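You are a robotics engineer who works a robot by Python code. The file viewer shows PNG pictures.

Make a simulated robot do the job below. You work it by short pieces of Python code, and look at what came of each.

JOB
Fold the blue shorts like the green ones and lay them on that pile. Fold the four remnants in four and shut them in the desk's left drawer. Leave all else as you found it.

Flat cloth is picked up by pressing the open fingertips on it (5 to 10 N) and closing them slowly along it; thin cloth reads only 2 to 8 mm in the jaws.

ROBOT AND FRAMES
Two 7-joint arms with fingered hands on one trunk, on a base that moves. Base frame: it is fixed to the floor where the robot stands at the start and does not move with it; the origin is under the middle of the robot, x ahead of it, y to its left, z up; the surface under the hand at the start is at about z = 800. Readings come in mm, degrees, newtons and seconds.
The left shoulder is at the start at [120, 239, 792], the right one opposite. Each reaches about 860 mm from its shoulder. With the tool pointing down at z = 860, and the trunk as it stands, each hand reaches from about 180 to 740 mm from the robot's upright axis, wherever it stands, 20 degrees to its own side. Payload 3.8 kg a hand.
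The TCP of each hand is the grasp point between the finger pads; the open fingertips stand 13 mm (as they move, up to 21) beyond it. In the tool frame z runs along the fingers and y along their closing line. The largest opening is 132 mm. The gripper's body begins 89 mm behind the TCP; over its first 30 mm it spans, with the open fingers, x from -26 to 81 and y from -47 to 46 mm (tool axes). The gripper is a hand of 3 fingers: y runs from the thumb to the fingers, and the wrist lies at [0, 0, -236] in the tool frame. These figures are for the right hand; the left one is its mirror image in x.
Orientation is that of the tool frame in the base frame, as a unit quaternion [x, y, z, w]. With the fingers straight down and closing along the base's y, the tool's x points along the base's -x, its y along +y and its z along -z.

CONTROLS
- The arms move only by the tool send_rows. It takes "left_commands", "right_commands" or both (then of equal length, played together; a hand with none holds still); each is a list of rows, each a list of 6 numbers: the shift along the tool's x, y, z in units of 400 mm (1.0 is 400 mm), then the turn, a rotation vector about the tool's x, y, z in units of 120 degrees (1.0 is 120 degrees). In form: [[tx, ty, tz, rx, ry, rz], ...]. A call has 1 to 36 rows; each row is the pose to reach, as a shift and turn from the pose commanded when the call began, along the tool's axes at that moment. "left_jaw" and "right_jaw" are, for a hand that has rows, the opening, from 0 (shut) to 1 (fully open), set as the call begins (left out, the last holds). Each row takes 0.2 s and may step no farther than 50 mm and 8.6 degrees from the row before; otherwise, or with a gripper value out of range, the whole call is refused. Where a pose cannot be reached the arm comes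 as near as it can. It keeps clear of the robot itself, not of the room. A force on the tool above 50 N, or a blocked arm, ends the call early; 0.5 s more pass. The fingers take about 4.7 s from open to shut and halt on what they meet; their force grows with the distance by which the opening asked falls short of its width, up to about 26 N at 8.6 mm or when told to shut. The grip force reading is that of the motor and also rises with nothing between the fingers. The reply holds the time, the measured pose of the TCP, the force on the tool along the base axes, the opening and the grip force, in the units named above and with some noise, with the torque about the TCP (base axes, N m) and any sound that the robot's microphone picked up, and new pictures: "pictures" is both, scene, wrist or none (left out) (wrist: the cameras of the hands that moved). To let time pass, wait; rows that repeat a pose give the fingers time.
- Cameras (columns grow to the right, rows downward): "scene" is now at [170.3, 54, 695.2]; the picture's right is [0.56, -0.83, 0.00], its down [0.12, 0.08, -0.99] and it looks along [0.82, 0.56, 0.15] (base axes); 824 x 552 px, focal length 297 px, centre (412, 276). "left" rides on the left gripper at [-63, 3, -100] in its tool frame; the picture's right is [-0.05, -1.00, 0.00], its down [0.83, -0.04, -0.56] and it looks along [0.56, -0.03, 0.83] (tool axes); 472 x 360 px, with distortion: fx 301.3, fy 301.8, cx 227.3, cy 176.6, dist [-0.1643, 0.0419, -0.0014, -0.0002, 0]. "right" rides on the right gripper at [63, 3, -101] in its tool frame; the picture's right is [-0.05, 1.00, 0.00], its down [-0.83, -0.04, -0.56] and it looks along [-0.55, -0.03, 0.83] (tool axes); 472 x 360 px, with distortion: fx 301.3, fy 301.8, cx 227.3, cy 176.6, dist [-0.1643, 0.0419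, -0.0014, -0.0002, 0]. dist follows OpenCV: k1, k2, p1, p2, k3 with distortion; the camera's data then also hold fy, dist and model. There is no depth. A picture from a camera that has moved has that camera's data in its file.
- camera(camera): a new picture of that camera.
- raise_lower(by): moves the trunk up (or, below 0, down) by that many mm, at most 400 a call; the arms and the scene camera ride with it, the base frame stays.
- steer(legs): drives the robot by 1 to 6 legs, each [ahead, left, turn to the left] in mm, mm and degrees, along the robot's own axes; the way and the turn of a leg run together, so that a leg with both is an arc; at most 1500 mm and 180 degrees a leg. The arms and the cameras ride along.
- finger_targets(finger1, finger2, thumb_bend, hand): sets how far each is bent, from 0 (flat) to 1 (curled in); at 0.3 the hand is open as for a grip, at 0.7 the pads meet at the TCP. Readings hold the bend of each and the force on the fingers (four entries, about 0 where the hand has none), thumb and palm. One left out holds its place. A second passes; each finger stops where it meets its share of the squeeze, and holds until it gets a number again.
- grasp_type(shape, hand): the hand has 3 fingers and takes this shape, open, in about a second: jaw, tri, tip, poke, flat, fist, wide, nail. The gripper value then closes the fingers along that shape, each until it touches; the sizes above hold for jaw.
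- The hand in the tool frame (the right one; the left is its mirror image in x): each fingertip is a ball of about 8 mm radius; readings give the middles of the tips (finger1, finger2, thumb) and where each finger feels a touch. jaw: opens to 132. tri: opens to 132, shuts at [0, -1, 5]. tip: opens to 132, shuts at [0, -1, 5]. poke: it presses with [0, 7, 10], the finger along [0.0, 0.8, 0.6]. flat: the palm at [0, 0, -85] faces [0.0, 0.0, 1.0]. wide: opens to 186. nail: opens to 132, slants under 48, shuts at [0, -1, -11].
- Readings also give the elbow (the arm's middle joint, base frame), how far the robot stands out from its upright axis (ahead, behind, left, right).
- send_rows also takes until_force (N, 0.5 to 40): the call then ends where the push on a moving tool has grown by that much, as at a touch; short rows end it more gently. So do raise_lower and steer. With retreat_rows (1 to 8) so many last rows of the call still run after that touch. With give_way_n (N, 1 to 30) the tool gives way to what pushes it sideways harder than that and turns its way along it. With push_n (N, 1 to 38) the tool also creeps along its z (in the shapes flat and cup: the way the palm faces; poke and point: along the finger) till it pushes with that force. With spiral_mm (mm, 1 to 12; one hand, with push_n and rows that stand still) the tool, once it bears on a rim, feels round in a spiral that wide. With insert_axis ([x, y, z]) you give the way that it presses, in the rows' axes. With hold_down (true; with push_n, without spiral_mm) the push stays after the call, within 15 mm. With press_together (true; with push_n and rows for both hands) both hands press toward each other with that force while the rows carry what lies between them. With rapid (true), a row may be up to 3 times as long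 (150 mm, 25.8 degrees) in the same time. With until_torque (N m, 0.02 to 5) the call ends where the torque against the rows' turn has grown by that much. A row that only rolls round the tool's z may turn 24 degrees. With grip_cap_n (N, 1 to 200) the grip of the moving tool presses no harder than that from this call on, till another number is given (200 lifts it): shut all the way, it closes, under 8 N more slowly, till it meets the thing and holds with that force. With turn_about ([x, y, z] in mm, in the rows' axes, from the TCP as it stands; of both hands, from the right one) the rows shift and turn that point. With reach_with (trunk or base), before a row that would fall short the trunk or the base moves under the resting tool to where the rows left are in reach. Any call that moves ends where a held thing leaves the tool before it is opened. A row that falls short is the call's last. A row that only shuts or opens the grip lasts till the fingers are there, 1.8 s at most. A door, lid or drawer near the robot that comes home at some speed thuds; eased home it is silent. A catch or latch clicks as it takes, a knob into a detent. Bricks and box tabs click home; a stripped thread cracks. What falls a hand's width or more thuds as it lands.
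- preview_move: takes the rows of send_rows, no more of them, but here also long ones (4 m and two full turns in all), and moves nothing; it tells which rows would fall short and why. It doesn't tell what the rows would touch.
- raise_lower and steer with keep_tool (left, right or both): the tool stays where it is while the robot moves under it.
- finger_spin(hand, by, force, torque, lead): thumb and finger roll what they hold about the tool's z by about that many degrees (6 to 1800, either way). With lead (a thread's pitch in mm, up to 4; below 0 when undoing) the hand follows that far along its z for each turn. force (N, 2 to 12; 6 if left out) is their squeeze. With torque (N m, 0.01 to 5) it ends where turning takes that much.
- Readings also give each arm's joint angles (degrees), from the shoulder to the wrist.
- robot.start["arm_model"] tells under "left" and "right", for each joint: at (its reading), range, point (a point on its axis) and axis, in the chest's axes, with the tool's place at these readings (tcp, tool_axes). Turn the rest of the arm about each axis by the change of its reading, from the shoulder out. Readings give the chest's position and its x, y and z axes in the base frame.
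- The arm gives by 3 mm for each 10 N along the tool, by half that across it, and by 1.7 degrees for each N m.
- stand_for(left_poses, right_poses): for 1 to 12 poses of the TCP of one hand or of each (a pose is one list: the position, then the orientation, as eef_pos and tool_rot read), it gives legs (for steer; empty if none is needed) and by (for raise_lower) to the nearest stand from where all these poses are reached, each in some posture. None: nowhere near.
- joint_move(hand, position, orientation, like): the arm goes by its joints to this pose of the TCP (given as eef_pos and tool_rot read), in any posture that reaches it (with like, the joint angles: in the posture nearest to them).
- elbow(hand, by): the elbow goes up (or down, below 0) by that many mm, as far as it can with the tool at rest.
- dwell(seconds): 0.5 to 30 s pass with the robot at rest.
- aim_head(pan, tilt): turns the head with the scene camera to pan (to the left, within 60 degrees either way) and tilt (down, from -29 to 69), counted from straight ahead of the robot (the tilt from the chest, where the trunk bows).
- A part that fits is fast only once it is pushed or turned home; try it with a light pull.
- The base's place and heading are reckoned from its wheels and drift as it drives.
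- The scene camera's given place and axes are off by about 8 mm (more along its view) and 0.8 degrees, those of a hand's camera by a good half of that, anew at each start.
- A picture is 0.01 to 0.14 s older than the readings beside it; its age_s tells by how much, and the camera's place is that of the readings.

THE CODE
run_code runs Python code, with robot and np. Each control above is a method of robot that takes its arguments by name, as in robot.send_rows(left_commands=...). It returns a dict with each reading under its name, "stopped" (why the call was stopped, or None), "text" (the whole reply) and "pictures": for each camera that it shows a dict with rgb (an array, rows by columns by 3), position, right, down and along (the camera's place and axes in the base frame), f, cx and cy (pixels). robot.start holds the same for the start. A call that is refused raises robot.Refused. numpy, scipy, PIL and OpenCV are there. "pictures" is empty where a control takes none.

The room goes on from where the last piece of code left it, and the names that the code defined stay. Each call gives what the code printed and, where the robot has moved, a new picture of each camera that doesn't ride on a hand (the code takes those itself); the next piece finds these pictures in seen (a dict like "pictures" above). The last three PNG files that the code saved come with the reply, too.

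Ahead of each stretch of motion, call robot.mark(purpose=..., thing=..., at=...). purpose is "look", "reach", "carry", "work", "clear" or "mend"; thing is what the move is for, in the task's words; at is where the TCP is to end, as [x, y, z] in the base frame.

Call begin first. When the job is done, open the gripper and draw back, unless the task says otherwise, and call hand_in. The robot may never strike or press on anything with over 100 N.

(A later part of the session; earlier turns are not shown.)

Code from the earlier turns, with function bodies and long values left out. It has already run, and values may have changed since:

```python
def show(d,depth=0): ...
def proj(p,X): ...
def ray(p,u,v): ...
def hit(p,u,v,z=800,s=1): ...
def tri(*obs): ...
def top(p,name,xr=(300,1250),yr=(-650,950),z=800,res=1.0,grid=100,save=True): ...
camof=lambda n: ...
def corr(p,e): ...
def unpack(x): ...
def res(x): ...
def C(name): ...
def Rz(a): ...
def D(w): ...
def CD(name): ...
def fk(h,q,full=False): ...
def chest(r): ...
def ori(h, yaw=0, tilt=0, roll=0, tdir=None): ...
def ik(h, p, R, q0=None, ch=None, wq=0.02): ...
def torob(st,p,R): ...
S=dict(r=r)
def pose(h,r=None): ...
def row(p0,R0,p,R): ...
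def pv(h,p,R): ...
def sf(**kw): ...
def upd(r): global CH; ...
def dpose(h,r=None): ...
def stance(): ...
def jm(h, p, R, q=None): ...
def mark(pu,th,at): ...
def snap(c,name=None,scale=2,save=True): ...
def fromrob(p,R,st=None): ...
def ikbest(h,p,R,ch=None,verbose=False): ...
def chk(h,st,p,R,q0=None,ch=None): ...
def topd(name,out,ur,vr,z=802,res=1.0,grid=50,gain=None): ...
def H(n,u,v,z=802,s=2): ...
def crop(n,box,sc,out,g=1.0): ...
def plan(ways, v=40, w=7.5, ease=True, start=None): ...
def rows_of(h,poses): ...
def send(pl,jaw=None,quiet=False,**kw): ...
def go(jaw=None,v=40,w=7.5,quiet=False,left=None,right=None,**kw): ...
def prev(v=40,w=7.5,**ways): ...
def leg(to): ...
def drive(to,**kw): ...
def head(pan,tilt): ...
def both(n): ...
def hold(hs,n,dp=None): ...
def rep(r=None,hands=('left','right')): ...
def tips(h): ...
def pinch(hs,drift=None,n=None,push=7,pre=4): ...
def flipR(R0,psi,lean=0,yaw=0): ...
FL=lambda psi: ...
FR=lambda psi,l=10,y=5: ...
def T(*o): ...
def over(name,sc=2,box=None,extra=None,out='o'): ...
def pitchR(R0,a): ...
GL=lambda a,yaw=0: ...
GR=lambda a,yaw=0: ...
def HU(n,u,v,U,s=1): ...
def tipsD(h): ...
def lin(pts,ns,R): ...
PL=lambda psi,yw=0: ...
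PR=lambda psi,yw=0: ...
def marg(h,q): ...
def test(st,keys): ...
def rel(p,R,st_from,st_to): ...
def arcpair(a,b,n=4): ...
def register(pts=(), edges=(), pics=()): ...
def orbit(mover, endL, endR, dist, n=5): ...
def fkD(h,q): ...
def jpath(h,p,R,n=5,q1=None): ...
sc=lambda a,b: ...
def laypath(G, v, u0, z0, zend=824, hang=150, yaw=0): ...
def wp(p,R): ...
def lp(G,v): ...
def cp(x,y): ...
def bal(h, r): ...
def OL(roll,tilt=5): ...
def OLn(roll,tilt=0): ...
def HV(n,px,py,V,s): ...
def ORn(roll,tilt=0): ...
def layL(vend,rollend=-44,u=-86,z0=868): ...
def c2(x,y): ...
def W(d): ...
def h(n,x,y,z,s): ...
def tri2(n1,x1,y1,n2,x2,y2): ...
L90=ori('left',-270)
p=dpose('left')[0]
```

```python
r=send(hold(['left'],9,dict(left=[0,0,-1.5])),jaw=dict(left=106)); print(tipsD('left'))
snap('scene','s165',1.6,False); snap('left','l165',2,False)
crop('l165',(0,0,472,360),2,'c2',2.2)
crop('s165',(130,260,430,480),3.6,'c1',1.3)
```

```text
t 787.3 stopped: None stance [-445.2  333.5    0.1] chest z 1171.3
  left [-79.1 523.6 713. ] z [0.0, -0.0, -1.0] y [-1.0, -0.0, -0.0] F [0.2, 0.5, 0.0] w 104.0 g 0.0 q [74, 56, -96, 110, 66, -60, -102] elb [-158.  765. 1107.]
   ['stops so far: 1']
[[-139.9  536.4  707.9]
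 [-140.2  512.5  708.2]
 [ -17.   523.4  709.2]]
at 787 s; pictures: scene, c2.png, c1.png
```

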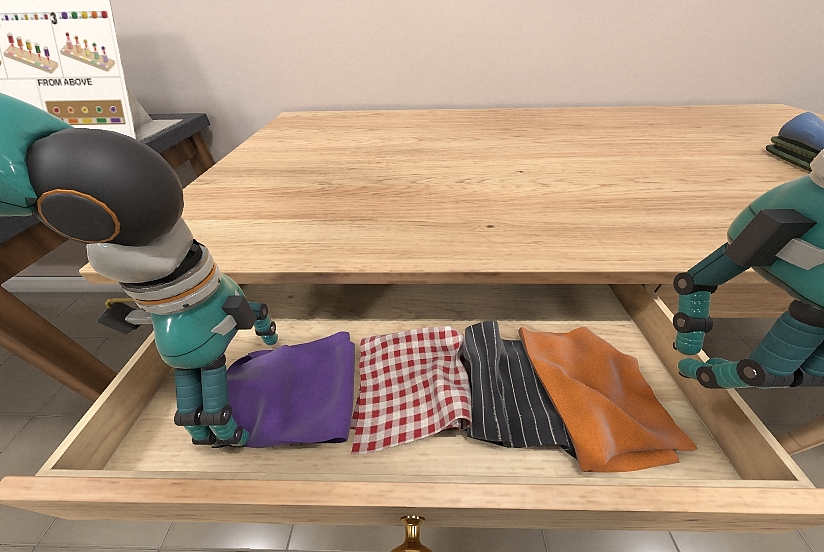

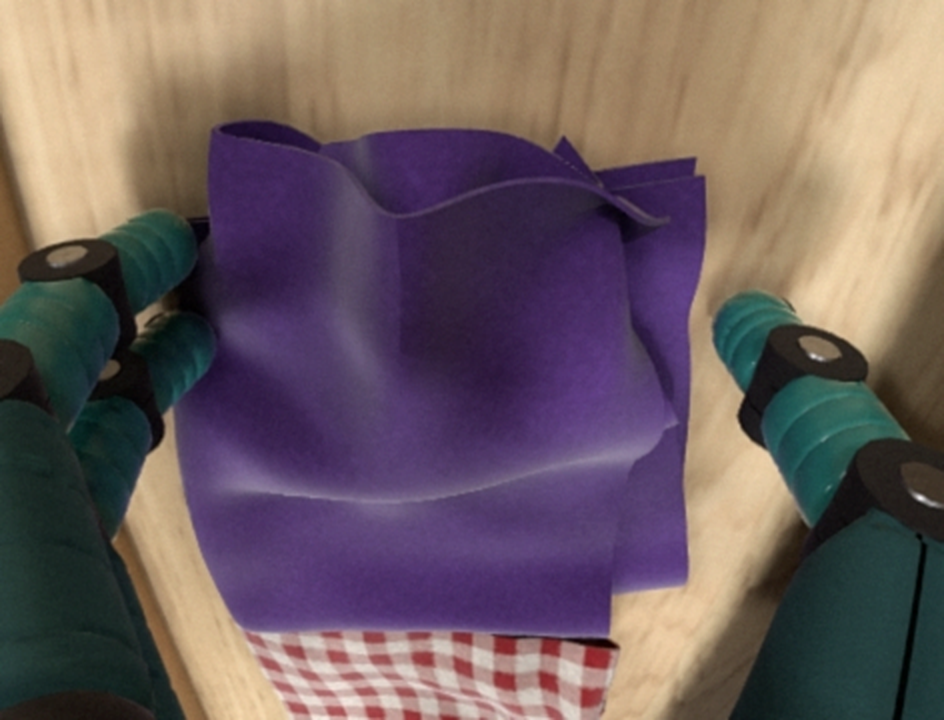

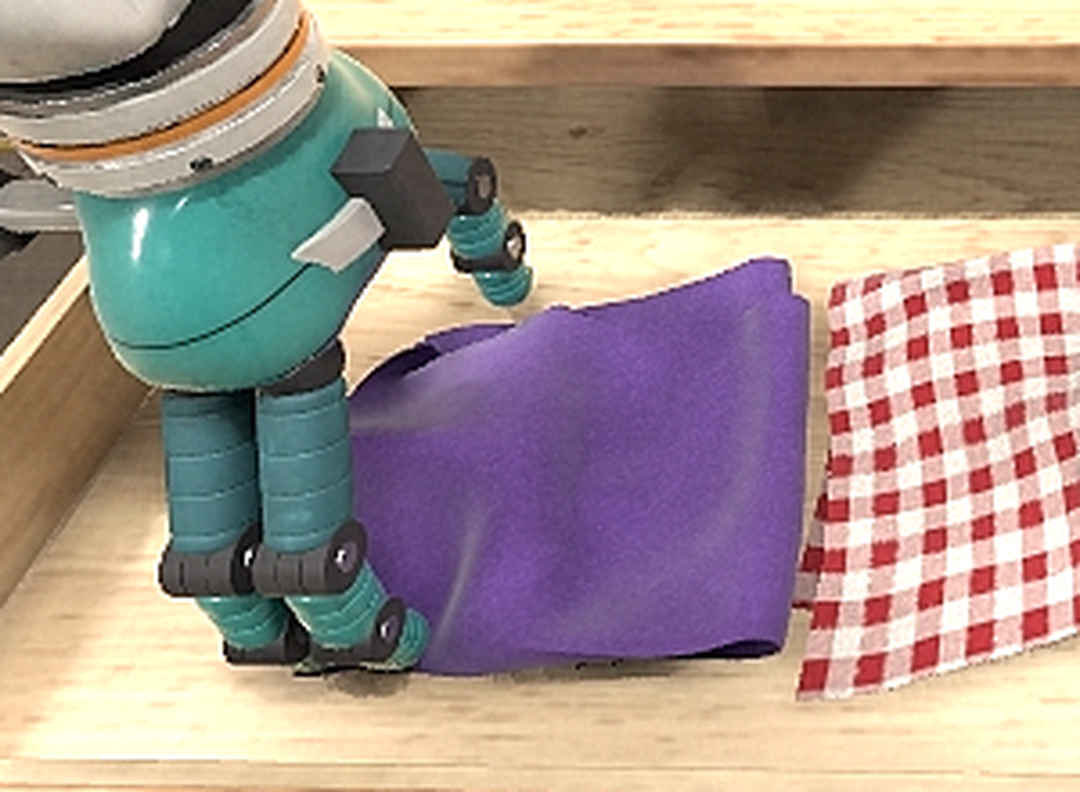

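```python
mark('clear','purple remnant',(-82,535,790))
r=go(left=[(np.array([-81,524,735.]),L90),(np.array([-82,535,790.]),L90)],v=14)
snap('scene','s166',1.6,False); snap('left','l166',2,False)
crop('l166',(0,0,472,360),2,'c2',2.2)
crop('s166',(170,290,400,470),4.5,'c1',1.3)
topd('l166','t2',(-200,40),(380,620),z=706,res=0.25)
```

```text
t 789.2 stopped: None stance [-445.2  333.5    0.1] chest z 1171.3
  left [-82.1 534.9 789.3] z [0.0, 0.01, -1.0] y [-1.0, -0.0, -0.0] F [0.0, 0.7, 0.3] w 104.0 g 0.0 q [81, 63, -93, 120, 73, -66, -102] elb [-168.  788. 1156.]
   ['stops so far: 1']
at 789 s; pictures: scene, c2.png, c1.png, t2.png
```

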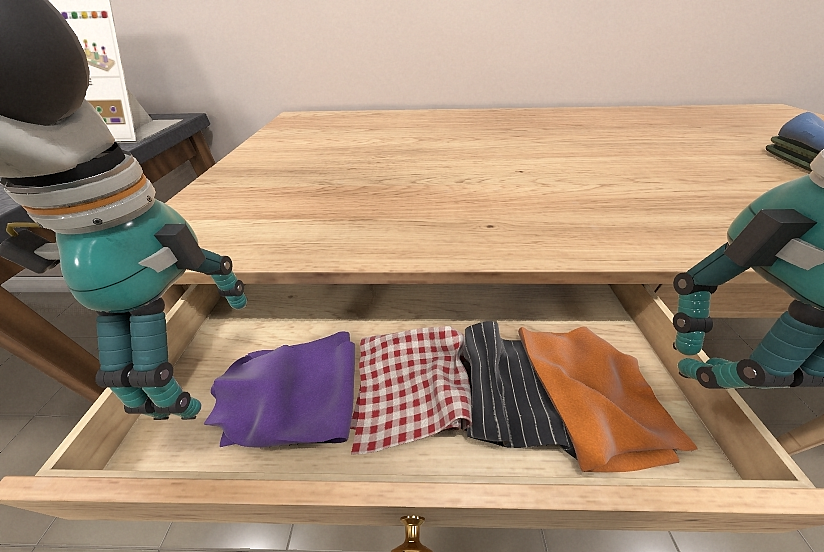

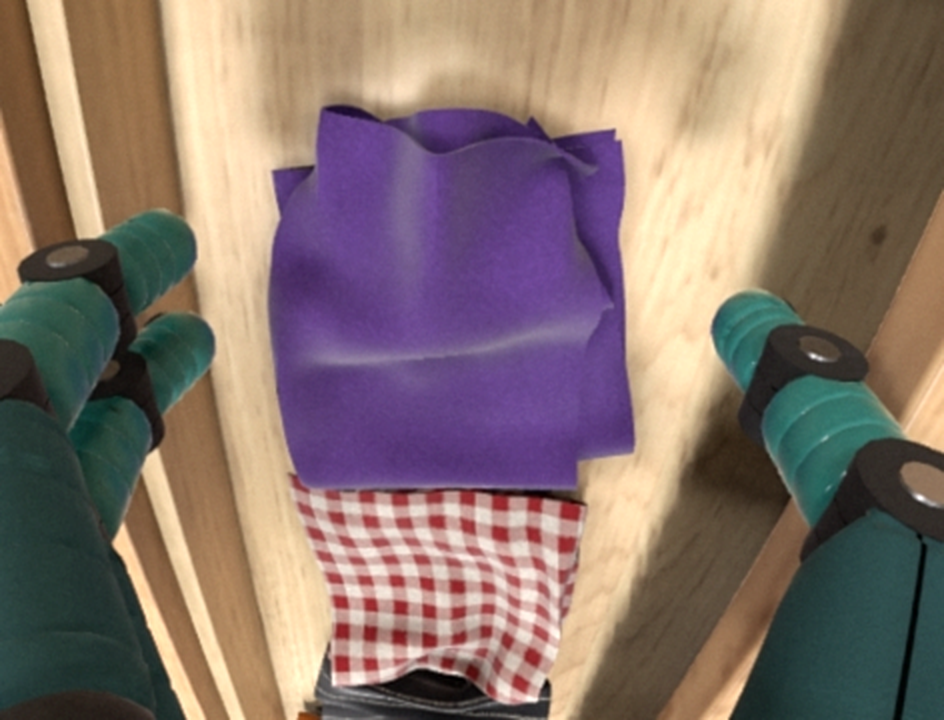

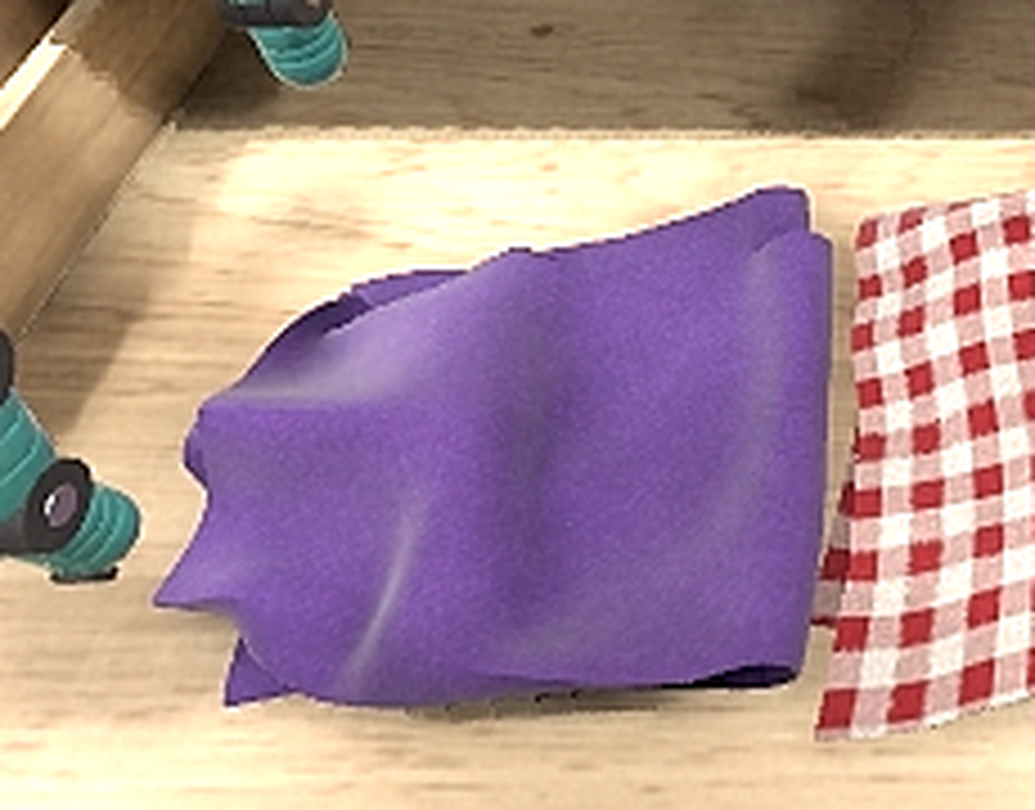

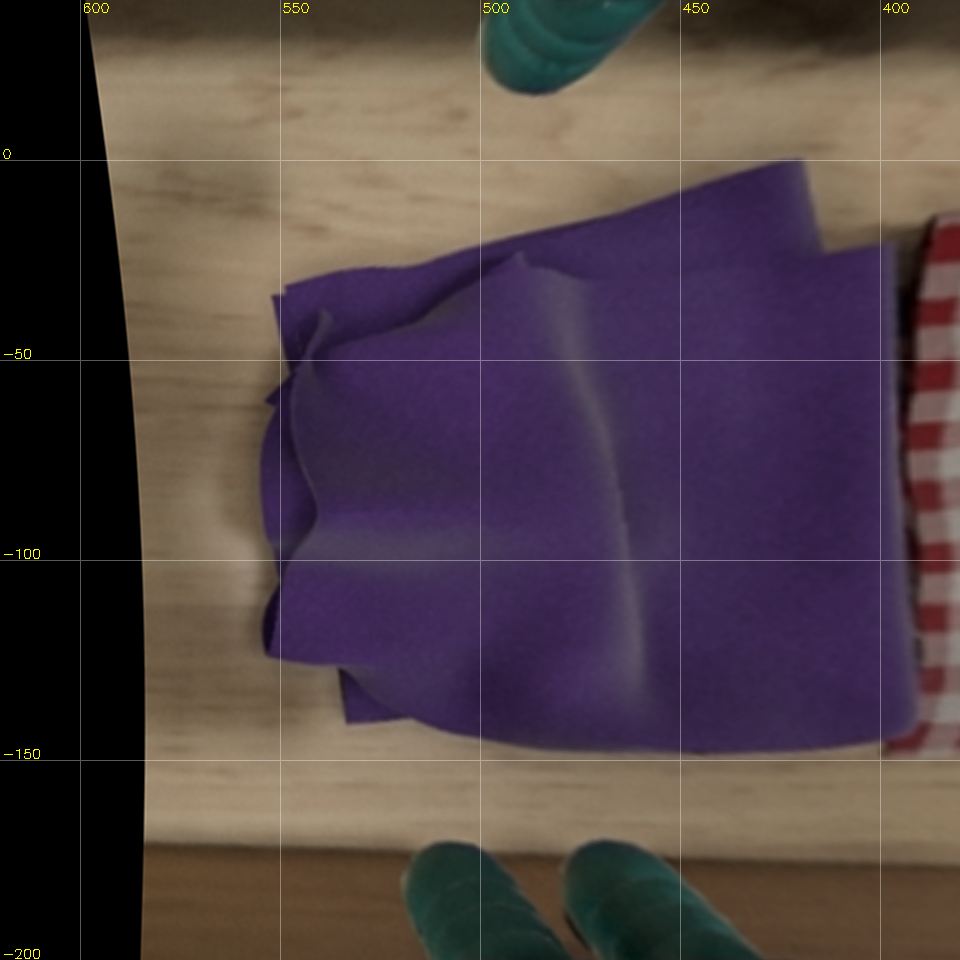

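```python
print('purple hump',tri2('s166',170+520/4.5,290+248/4.5,'l166',612/2,303/2),tri2('s166',170+203/4.5,290+408/4.5,'l166',435/2,153/2))
print(S['r']['stands out'], robot.start['arm_model']['right']['range'])
for vv in (130,190,240):
  for t0 in (-10,-25):
    way=[(np.array([-170,(95+vv)/2,825.]),ori('right',225,t0/2)),(np.array([-232,vv,800.]),ori('right',180,t0)),(np.array([-232,vv,740.]),ori('right',180,t0)),(np.array([-120,vv,735.]),ori('right',180,-42)),(np.array([-20,vv,722.]),ori('right',180,-62)),(np.array([36,vv,720.]),ori('right',180,-65))]
    print(vv,t0,end=' '); o=prev(right=way,v=45,w=8.2)
```

```text
purple hump (array([-33., 501., 720.]), 4.7) (array([-92., 552., 738.]), 4.4)
[440.0, 280.0, 530.0, 570.0] [[-66.0, 170.0], [-23.0, 147.0], [-147.0, 147.0], [2.0, 144.0], [-164.0, 164.0], [-115.0, 115.0], [-172.0, 172.0]]
130 -10 21 rows: ['right hand would fall short: row 8, 9, 10, 11, 12, 13, 14, 15, 16, 17, 18, 19, 20, 21 (row 8: joint 4, 6 at its end (1 is at the shoulder); short by 17.0 mm and 8.0 degrees; another posture of the arm reaches the last pose; with reach_with the robot looks for a place from which the rows are in reach)']
130 -25 21 rows: ['right hand would fall short: row 7, 8, 9, 10, 11, 12, 13, 14, 15, 16, 17, 18, 19, 20, 21 (row 7: joint 4 at its end (1 is at the shoulder); short by 10.0 mm and 7.0 degrees; another posture of the arm reaches the last pose; with reach_with the robot looks for a place from which the rows are in reach)']
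190 -10 21 rows: ['right hand would fall short: row 8, 9, 10, 11, 12, 14, 15, 16, 17, 18, 19, 20, 21 (row 8: joint 4, 6 at its end (1 is at the shoulder); short by 18.0 mm and 8.0 degrees; another posture of the arm reaches the last pose; with reach_with the robot looks for a place from which the rows are in reach)']
190 -25 21 rows: ['right hand would fall short: row 7, 8, 9, 10, 11, 12, 13, 14, 15, 16, 17, 18, 19, 20, 21 (row 7: joint 4 at its end (1 is at the shoulder); short by 12.0 mm and 7.0 degrees; another posture of the arm reaches the last pose; with reach_with the robot looks for a place from which the rows are in reach)']
240 -10 21 rows: ['right hand would fall short: row 8, 9, 10, 11, 12, 14, 15, 16, 17, 18, 19, 20, 21 (row 8: joint 4, 6 at its end (1 is at the shoulder); short by 8.0 mm and 3.0 degrees; another posture of the arm reaches the last pose; with reach_with the robot looks for a place from which the rows are in reach)']
240 -25 21 rows: ['right hand would fall short: row 7, 8, 9, 10, 11, 12, 13, 14, 15, 16, 17, 18, 19, 20, 21 (row 7: joint 4 at its end (1 is at the shoulder); short by 14.0 mm and 6.0 degrees; another posture of the arm reaches the last pose; with reach_with the robot looks for a place from which the rows are in reach)']
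at 789 s; pictures: scene
```

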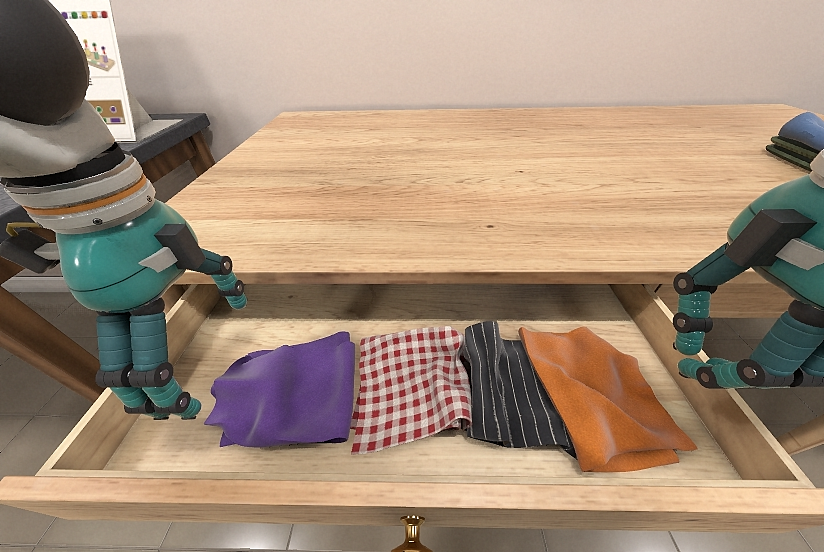

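```python
res={}
for vv in (420,480,560):
  for t0,tm in ((0,-35),(-12,-42)):
    way=[(np.array([-165,(535+vv)/2,822.]),ori('left',-225,t0/2)),(np.array([-232,vv,800.]),ori('left',-180,t0)),(np.array([-232,vv,738.]),ori('left',-180,t0)),(np.array([-120,vv,733.]),ori('left',-180,tm)),(np.array([-20,vv,722.]),ori('left',-180,-60)),(np.array([36,vv,720.]),ori('left',-180,-65))]
    print(vv,t0,end=' '); o=prev(left=way,v=45,w=8.2)
```

```text
420 0 22 rows: ['every row is in reach']
420 -12 21 rows: ["left hand would fall short: row 12 (row 12: the arm would meet the robot's body; short by 17.0 mm and 5.0 degrees; another posture of the arm reaches the last pose; with reach_with the robot looks for a place from which the rows are in reach)"]
480 0 22 rows: ['every row is in reach']
480 -12 21 rows: ['left hand would fall short: row 8, 9, 10, 11, 12 (row 8: joint 4, 6 at its end (1 is at the shoulder); short by 12.0 mm and 5.0 degrees; another posture of the arm reaches the last pose; with reach_with the robot looks for a place from which the rows are in reach)']
560 0 22 rows: ['left hand would fall short: row 9, 10, 11 (row 9: joint 4, 6 at its end (1 is at the shoulder); short by 10.0 mm and 5.0 degrees; another posture of the arm reaches the last pose; with reach_with the robot looks for a place from which the rows are in reach)']
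560 -12 21 rows: ['left hand would fall short: row 8, 9, 10, 11, 12, 13, 14, 15, 16 (row 8: joint 4, 6 at its end (1 is at the shoulder); short by 15.0 mm and 7.0 degrees; another posture of the arm reaches the last pose; with reach_with the robot looks for a place from which the rows are in reach)']
at 789 s; pictures: scene
```

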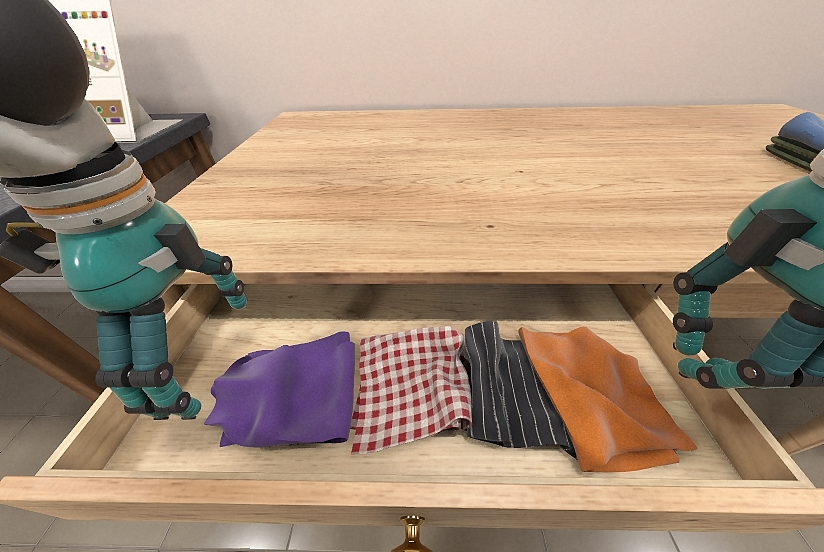

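```python
crop('s166',(150,455,450,552),4,'c1',1.0)
for y in (479,503): print([np.round(H('s166',x,y+ (x-250)*0.0125,763,1)).tolist() for x in (150,250,400,600)])
topd('l159','t2',(-280,-120),(250,480),z=763,res=0.25)
vv=465
A=[(np.array([-165,505,822.]),ori('left',-225,0)),(np.array([-240,vv,800.]),ori('left',-180,0)),(np.array([-240,vv,740.]),ori('left',-180,0))]
B=[(np.array([-120,vv-2,733.]),ori('left',-180,-33)),(np.array([-30,vv-3,722.]),ori('left',-180,-58)),(np.array([8,vv-3.5,720.]),ori('left',-180,-64))]
o=prev(left=A+B+[(np.array([42,vv-4,720.]),ori('left',-180,-64))],v=30,w=7)
```

```text
[[-191.0, 546.0, 763.0], [-192.0, 466.0, 763.0], [-193.0, 349.0, 763.0], [-194.0, 197.0, 763.0]]
[[-206.0, 536.0, 763.0], [-207.0, 460.0, 763.0], [-208.0, 349.0, 763.0], [-209.0, 204.0, 763.0]]
27 rows: ['every row is in reach']
at 789 s; pictures: scene, c1.png, t2.png
```

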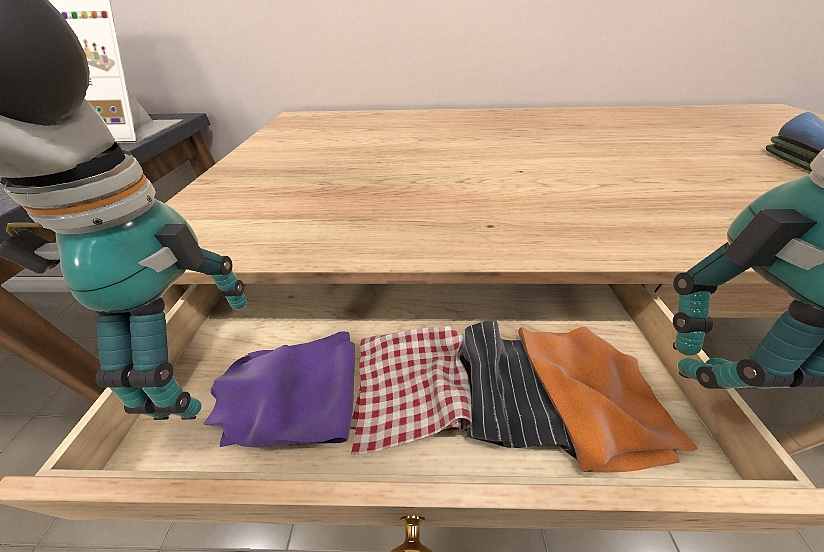

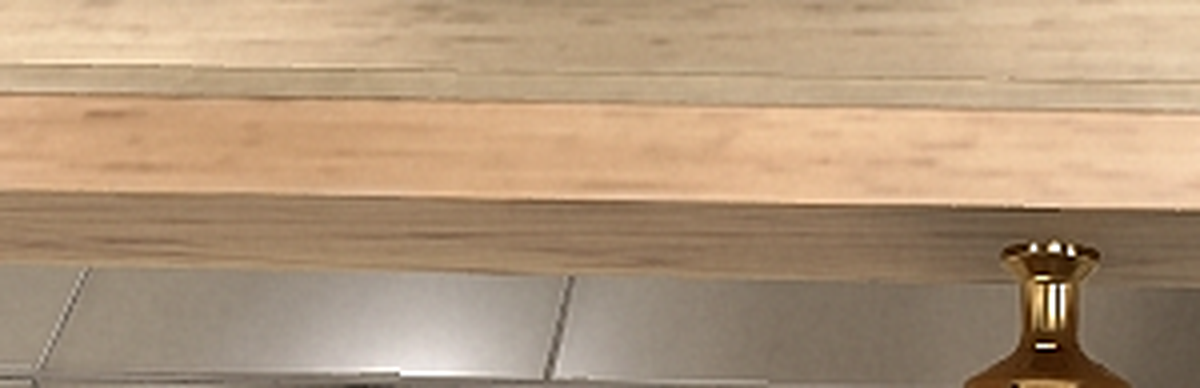

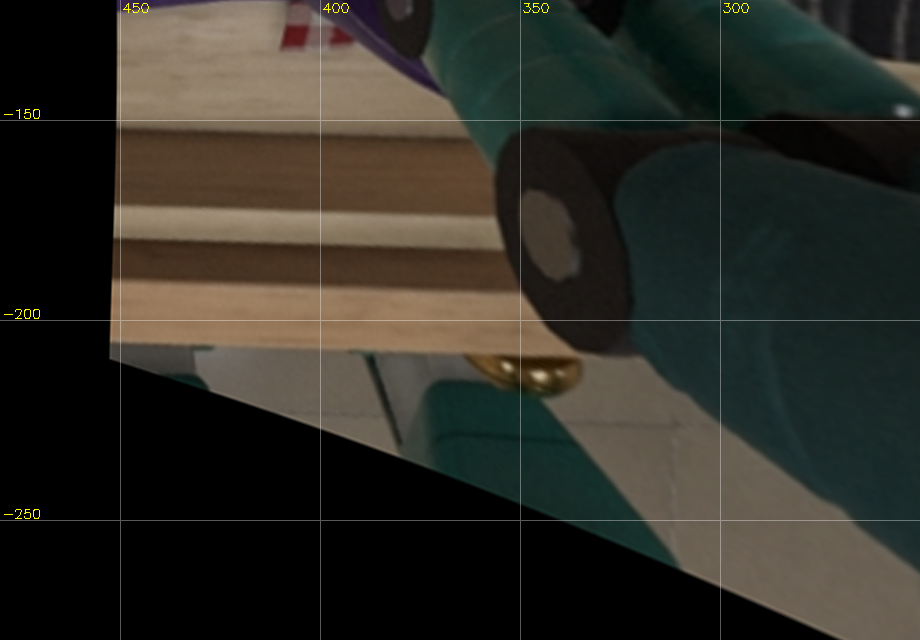

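```python
mark('reach',"the desk's left drawer",(-240,vv,740))
r=go(left=A,jaw=dict(left=6),v=18,w=6.5)
print(tipsD('left'))
snap('scene','s167',1.6,True)
o=prev(left=B,v=14,w=4)
ok='every row' in o['text'][:60] and not r['stopped'] and np.linalg.norm(dpose('left')[0]-[-240,vv,740])<6
print(ok)
```

```text
t 794.0 stopped: None stance [-445.2  333.5    0.1] chest z 1171.3
  left [-240.2  464.8  741.1] z [-0.0, -0.0, -1.0] y [-0.0, -1.0, 0.0] F [0.0, 0.7, 0.2] w 5.8 g 0.0 q [35, 43, -64, 137, 39, -101, -4] elb [-278.  760.  942.]
   ['stops so far: 1']
[[-251.9  454.1  735.9]
 [-227.9  453.4  736.2]
 [-240.1  477.1  736.4]]
19 rows: ['every row is in reach']
True
at 794 s; pictures: scene, s167.png
```

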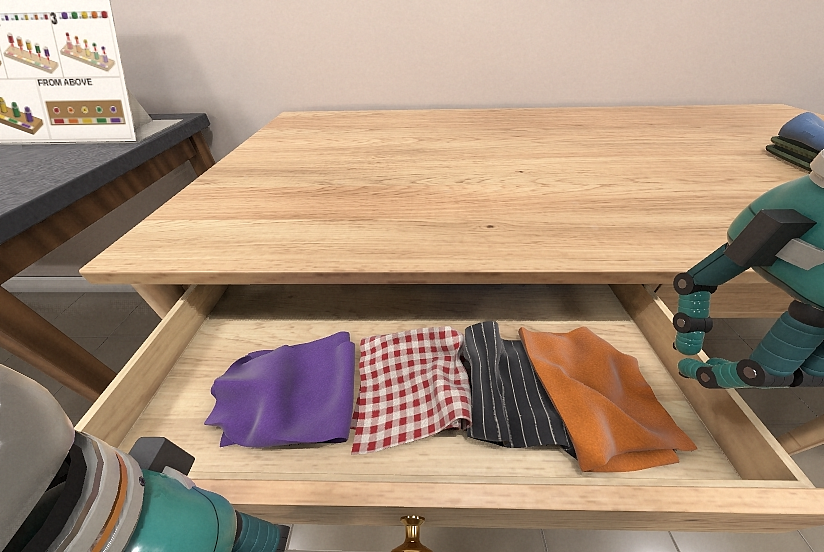

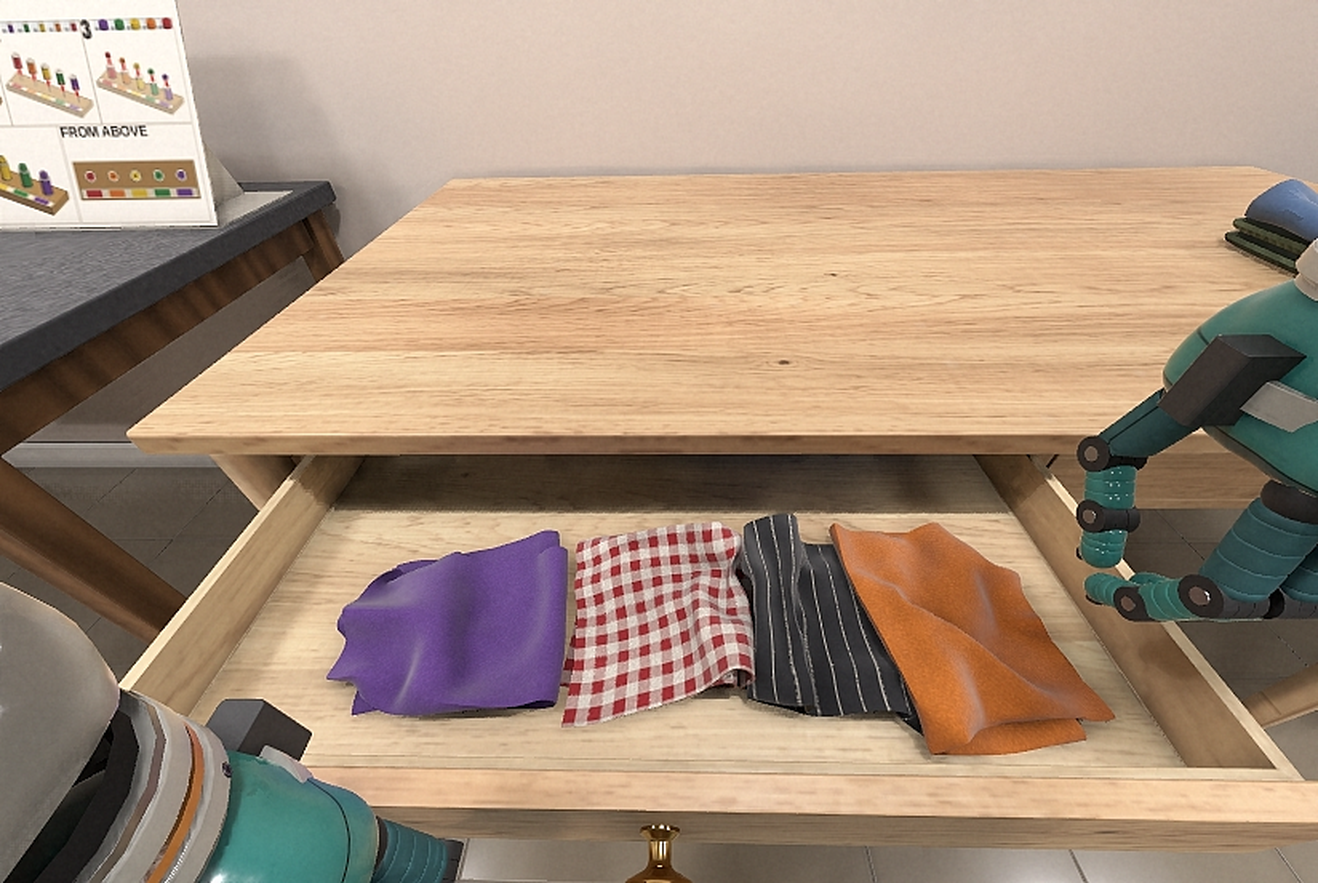

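```python
snap('right','r167',2,False)
crop('r167',(100,200,320,360),5,'c2',1.6)
crop('s167',(200,305,530,460),4,'c1',1.4)
crop('l166',(120,40,330,260),4.5,'c3',2.4)
```

```text
at 794 s; pictures: c2.png, c1.png, c3.png
```

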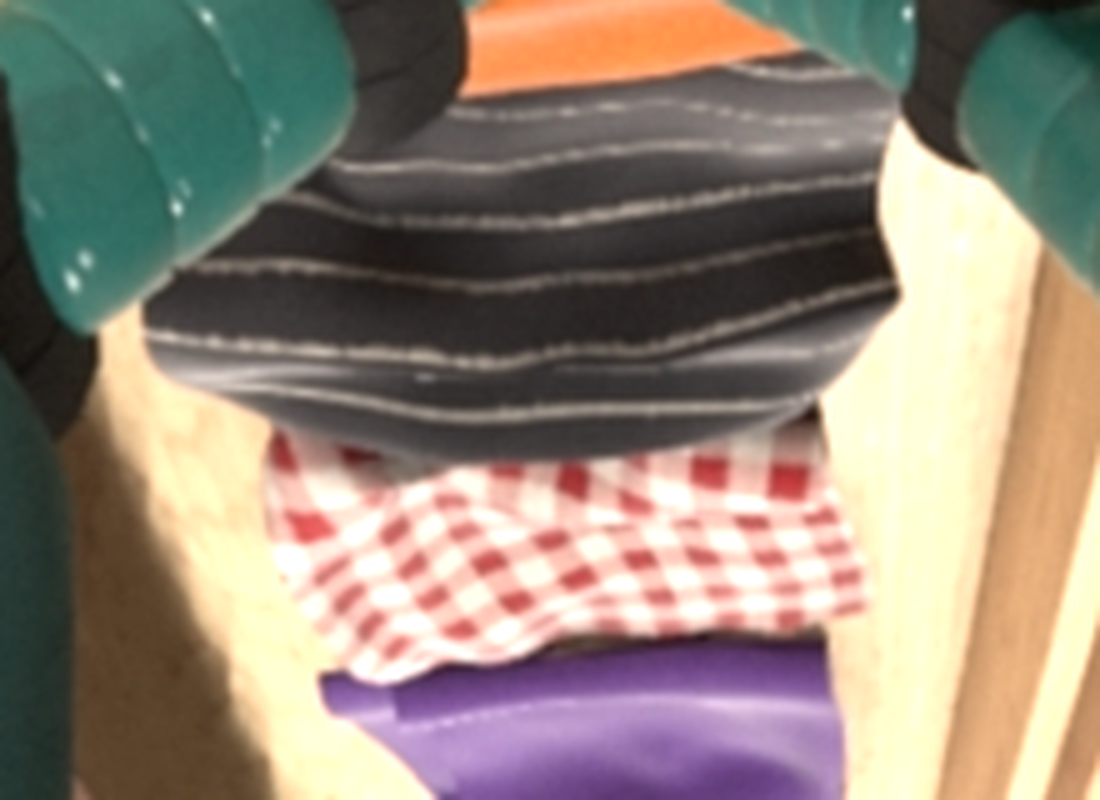

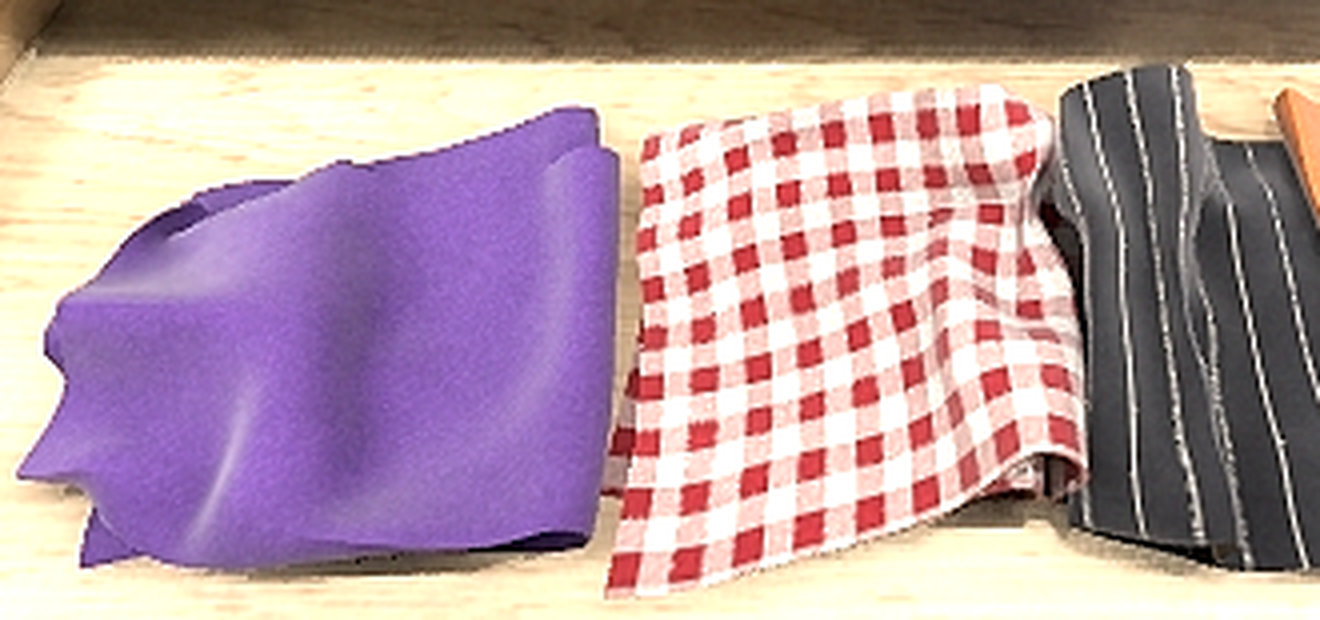

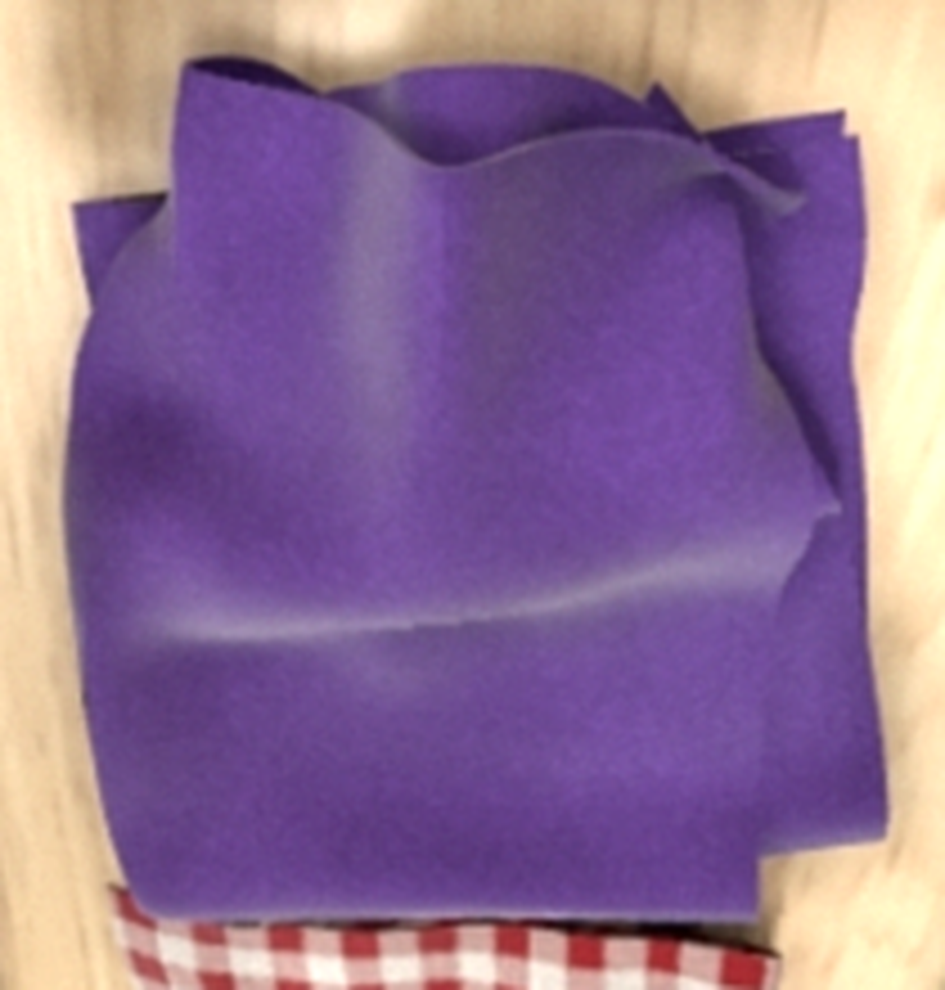

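```python
def sc(x,y): return ('s167',200+x/4,305+y/4)
def rr(x,y): return ('r167',100+x/5,200+y/5)
def ll(x,y): return ('l166',120+x/4.5,40+y/4.5)
print('grey far top',tri2(*sc(1172,66),*rr(148,335)),tri2(*sc(1130,72),*rr(200,388)))
print('grey mid top',tri2(*sc(1155,280),*rr(520,415)),tri2(*sc(1120,280),*rr(520,460)))
print('grey near',tri2(*sc(1240,545),*rr(898,295)))
print('purple end',tri2(*sc(62,298),*ll(445,165)),tri2(*sc(165,237),*ll(800,205)),tri2(*sc(18,473),*ll(188,68)),tri2(*sc(82,566),*ll(73,205)),tri2(*sc(345,160),*ll(838,510)))
```

```text
grey far top (array([-18., 239., 737.]), 2.0) (array([-23., 253., 738.]), 3.3)
grey mid top (array([-87., 258., 738.]), 2.5) (array([-87., 268., 740.]), 3.5)
grey near (array([-153.,  247.,  725.]), 1.7)
purple end (array([-91., 552., 739.]), 4.2) (array([-51., 546., 718.]), 11.2) (array([-126.,  557.,  713.]), 5.1) (array([-145.,  535.,  703.]), 4.9) (array([-32., 500., 721.]), 4.9)
at 794 s; pictures: none, as the robot has not moved
```

```python
mark('work',"the desk's left drawer",(8,vv-3.5,720))
B0=[(np.array([-226,vv,739.]),ori('left',-180,-2))]
r=go(left=B0,v=5,quiet=True)
r=go(left=B,v=13,w=4)
print(tipsD('left'))
snap('scene','s168',1.6,True); snap('left','l168',2,True)
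```

```text
t 799.6 stopped: None stance [-445.2  333.5    0.1] chest z 1171.1
  left [  0.3 461.8 718.2] z [0.9, -0.0, -0.44] y [-0.0, -1.0, 0.0] F [-14.2, 4.2, 0.6] w 5.8 g 0.1 q [36, 38, -77, 106, -34, -74, 10] elb [-276.  736.  925.]
   ['stops so far: 1']
[[ -0.2 451.1 705.5]
 [ 10.8 452.9 727.3]
 [  4.6 474.1 716.2]]
at 800 s; pictures: scene, s168.png, l168.png
```

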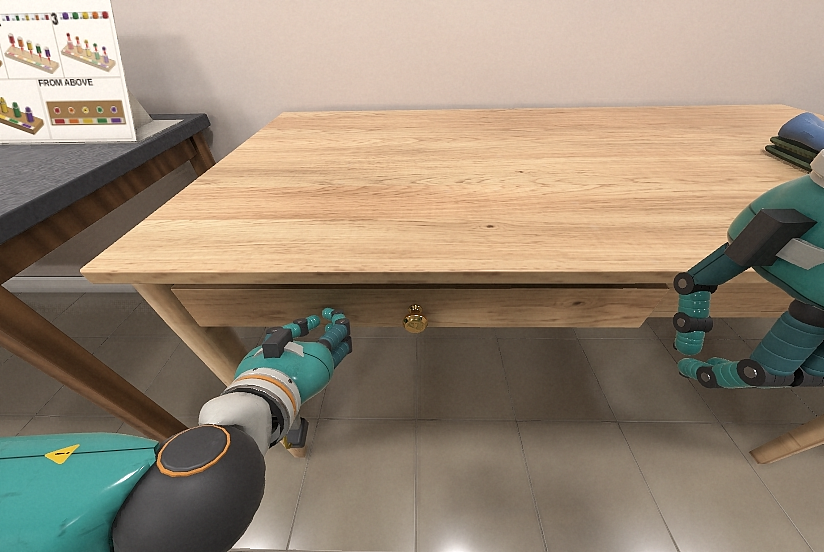

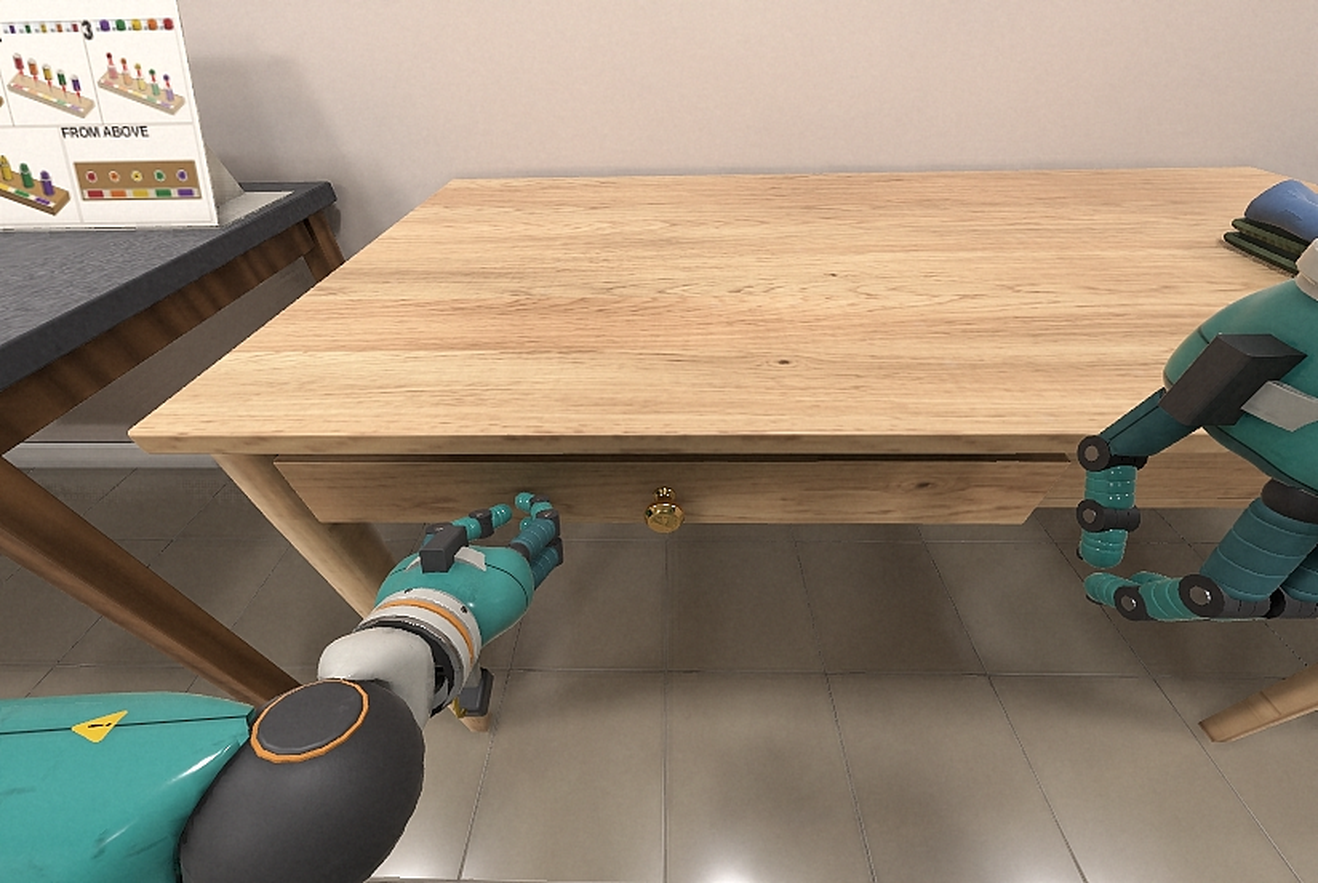

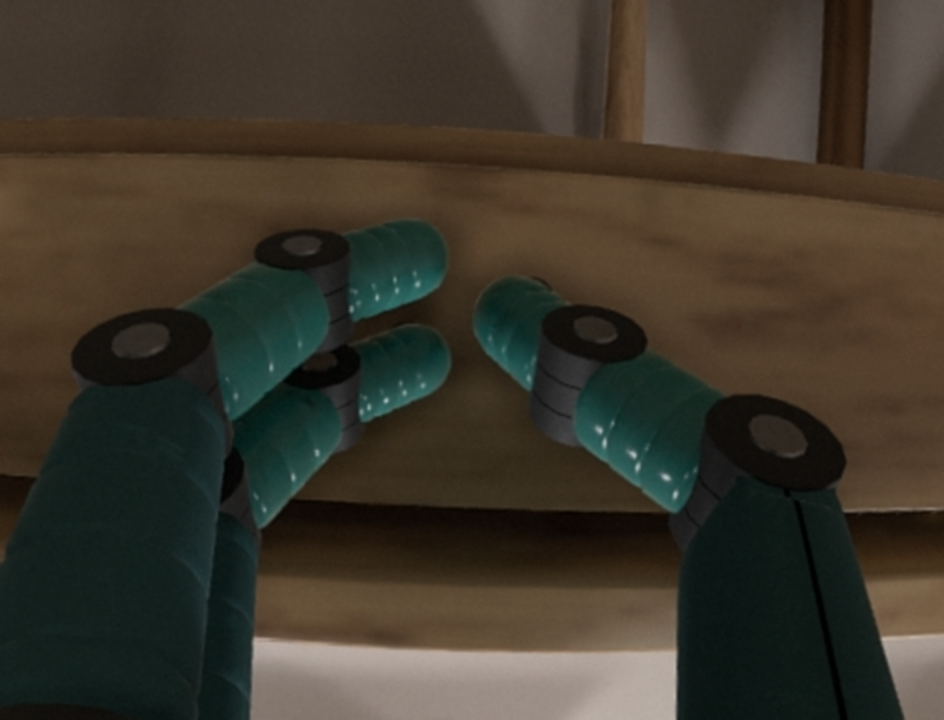

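```python
mark('work',"the desk's left drawer",(30,vv-4,719))
Rl=ori('left',-180,-64)
r=send({'left':lin([[6,461.5,719.5],[46,461,719.5]],[14],Rl)},until_force=11)
print(tipsD('left'))
snap('scene','s169',1.6,True); snap('left','l169',2,True)
```

```text
t 802.8 stopped: stopped in row 13 (left hand): the force on the tool changed by as much as was asked; the commanded pose now lies on the row's line, as far along as the tool got stance [-444.9  333.6    0.1] chest z 1171.4
  left [ 28.3 461.8 716.5] z [0.9, -0.01, -0.44] y [-0.01, -1.0, -0.0] F [-8.4, 5.2, 2.4] w 5.8 g 0.1 q [38, 38, -76, 102, -32, -71, 10] elb [-262.  730.  931.]
   ['heard: click', 'stops so far: 1', "stopped in row 13 (left hand): the force on the tool changed by as much as was asked; the commanded pose now lies on the row's line, as far along as the tool got"]
[[ 27.7 451.2 703.8]
 [ 40.6 444.6 723.4]
 [ 32.7 474.1 714.6]]
at 803 s; pictures: scene, s169.png, l169.png
```

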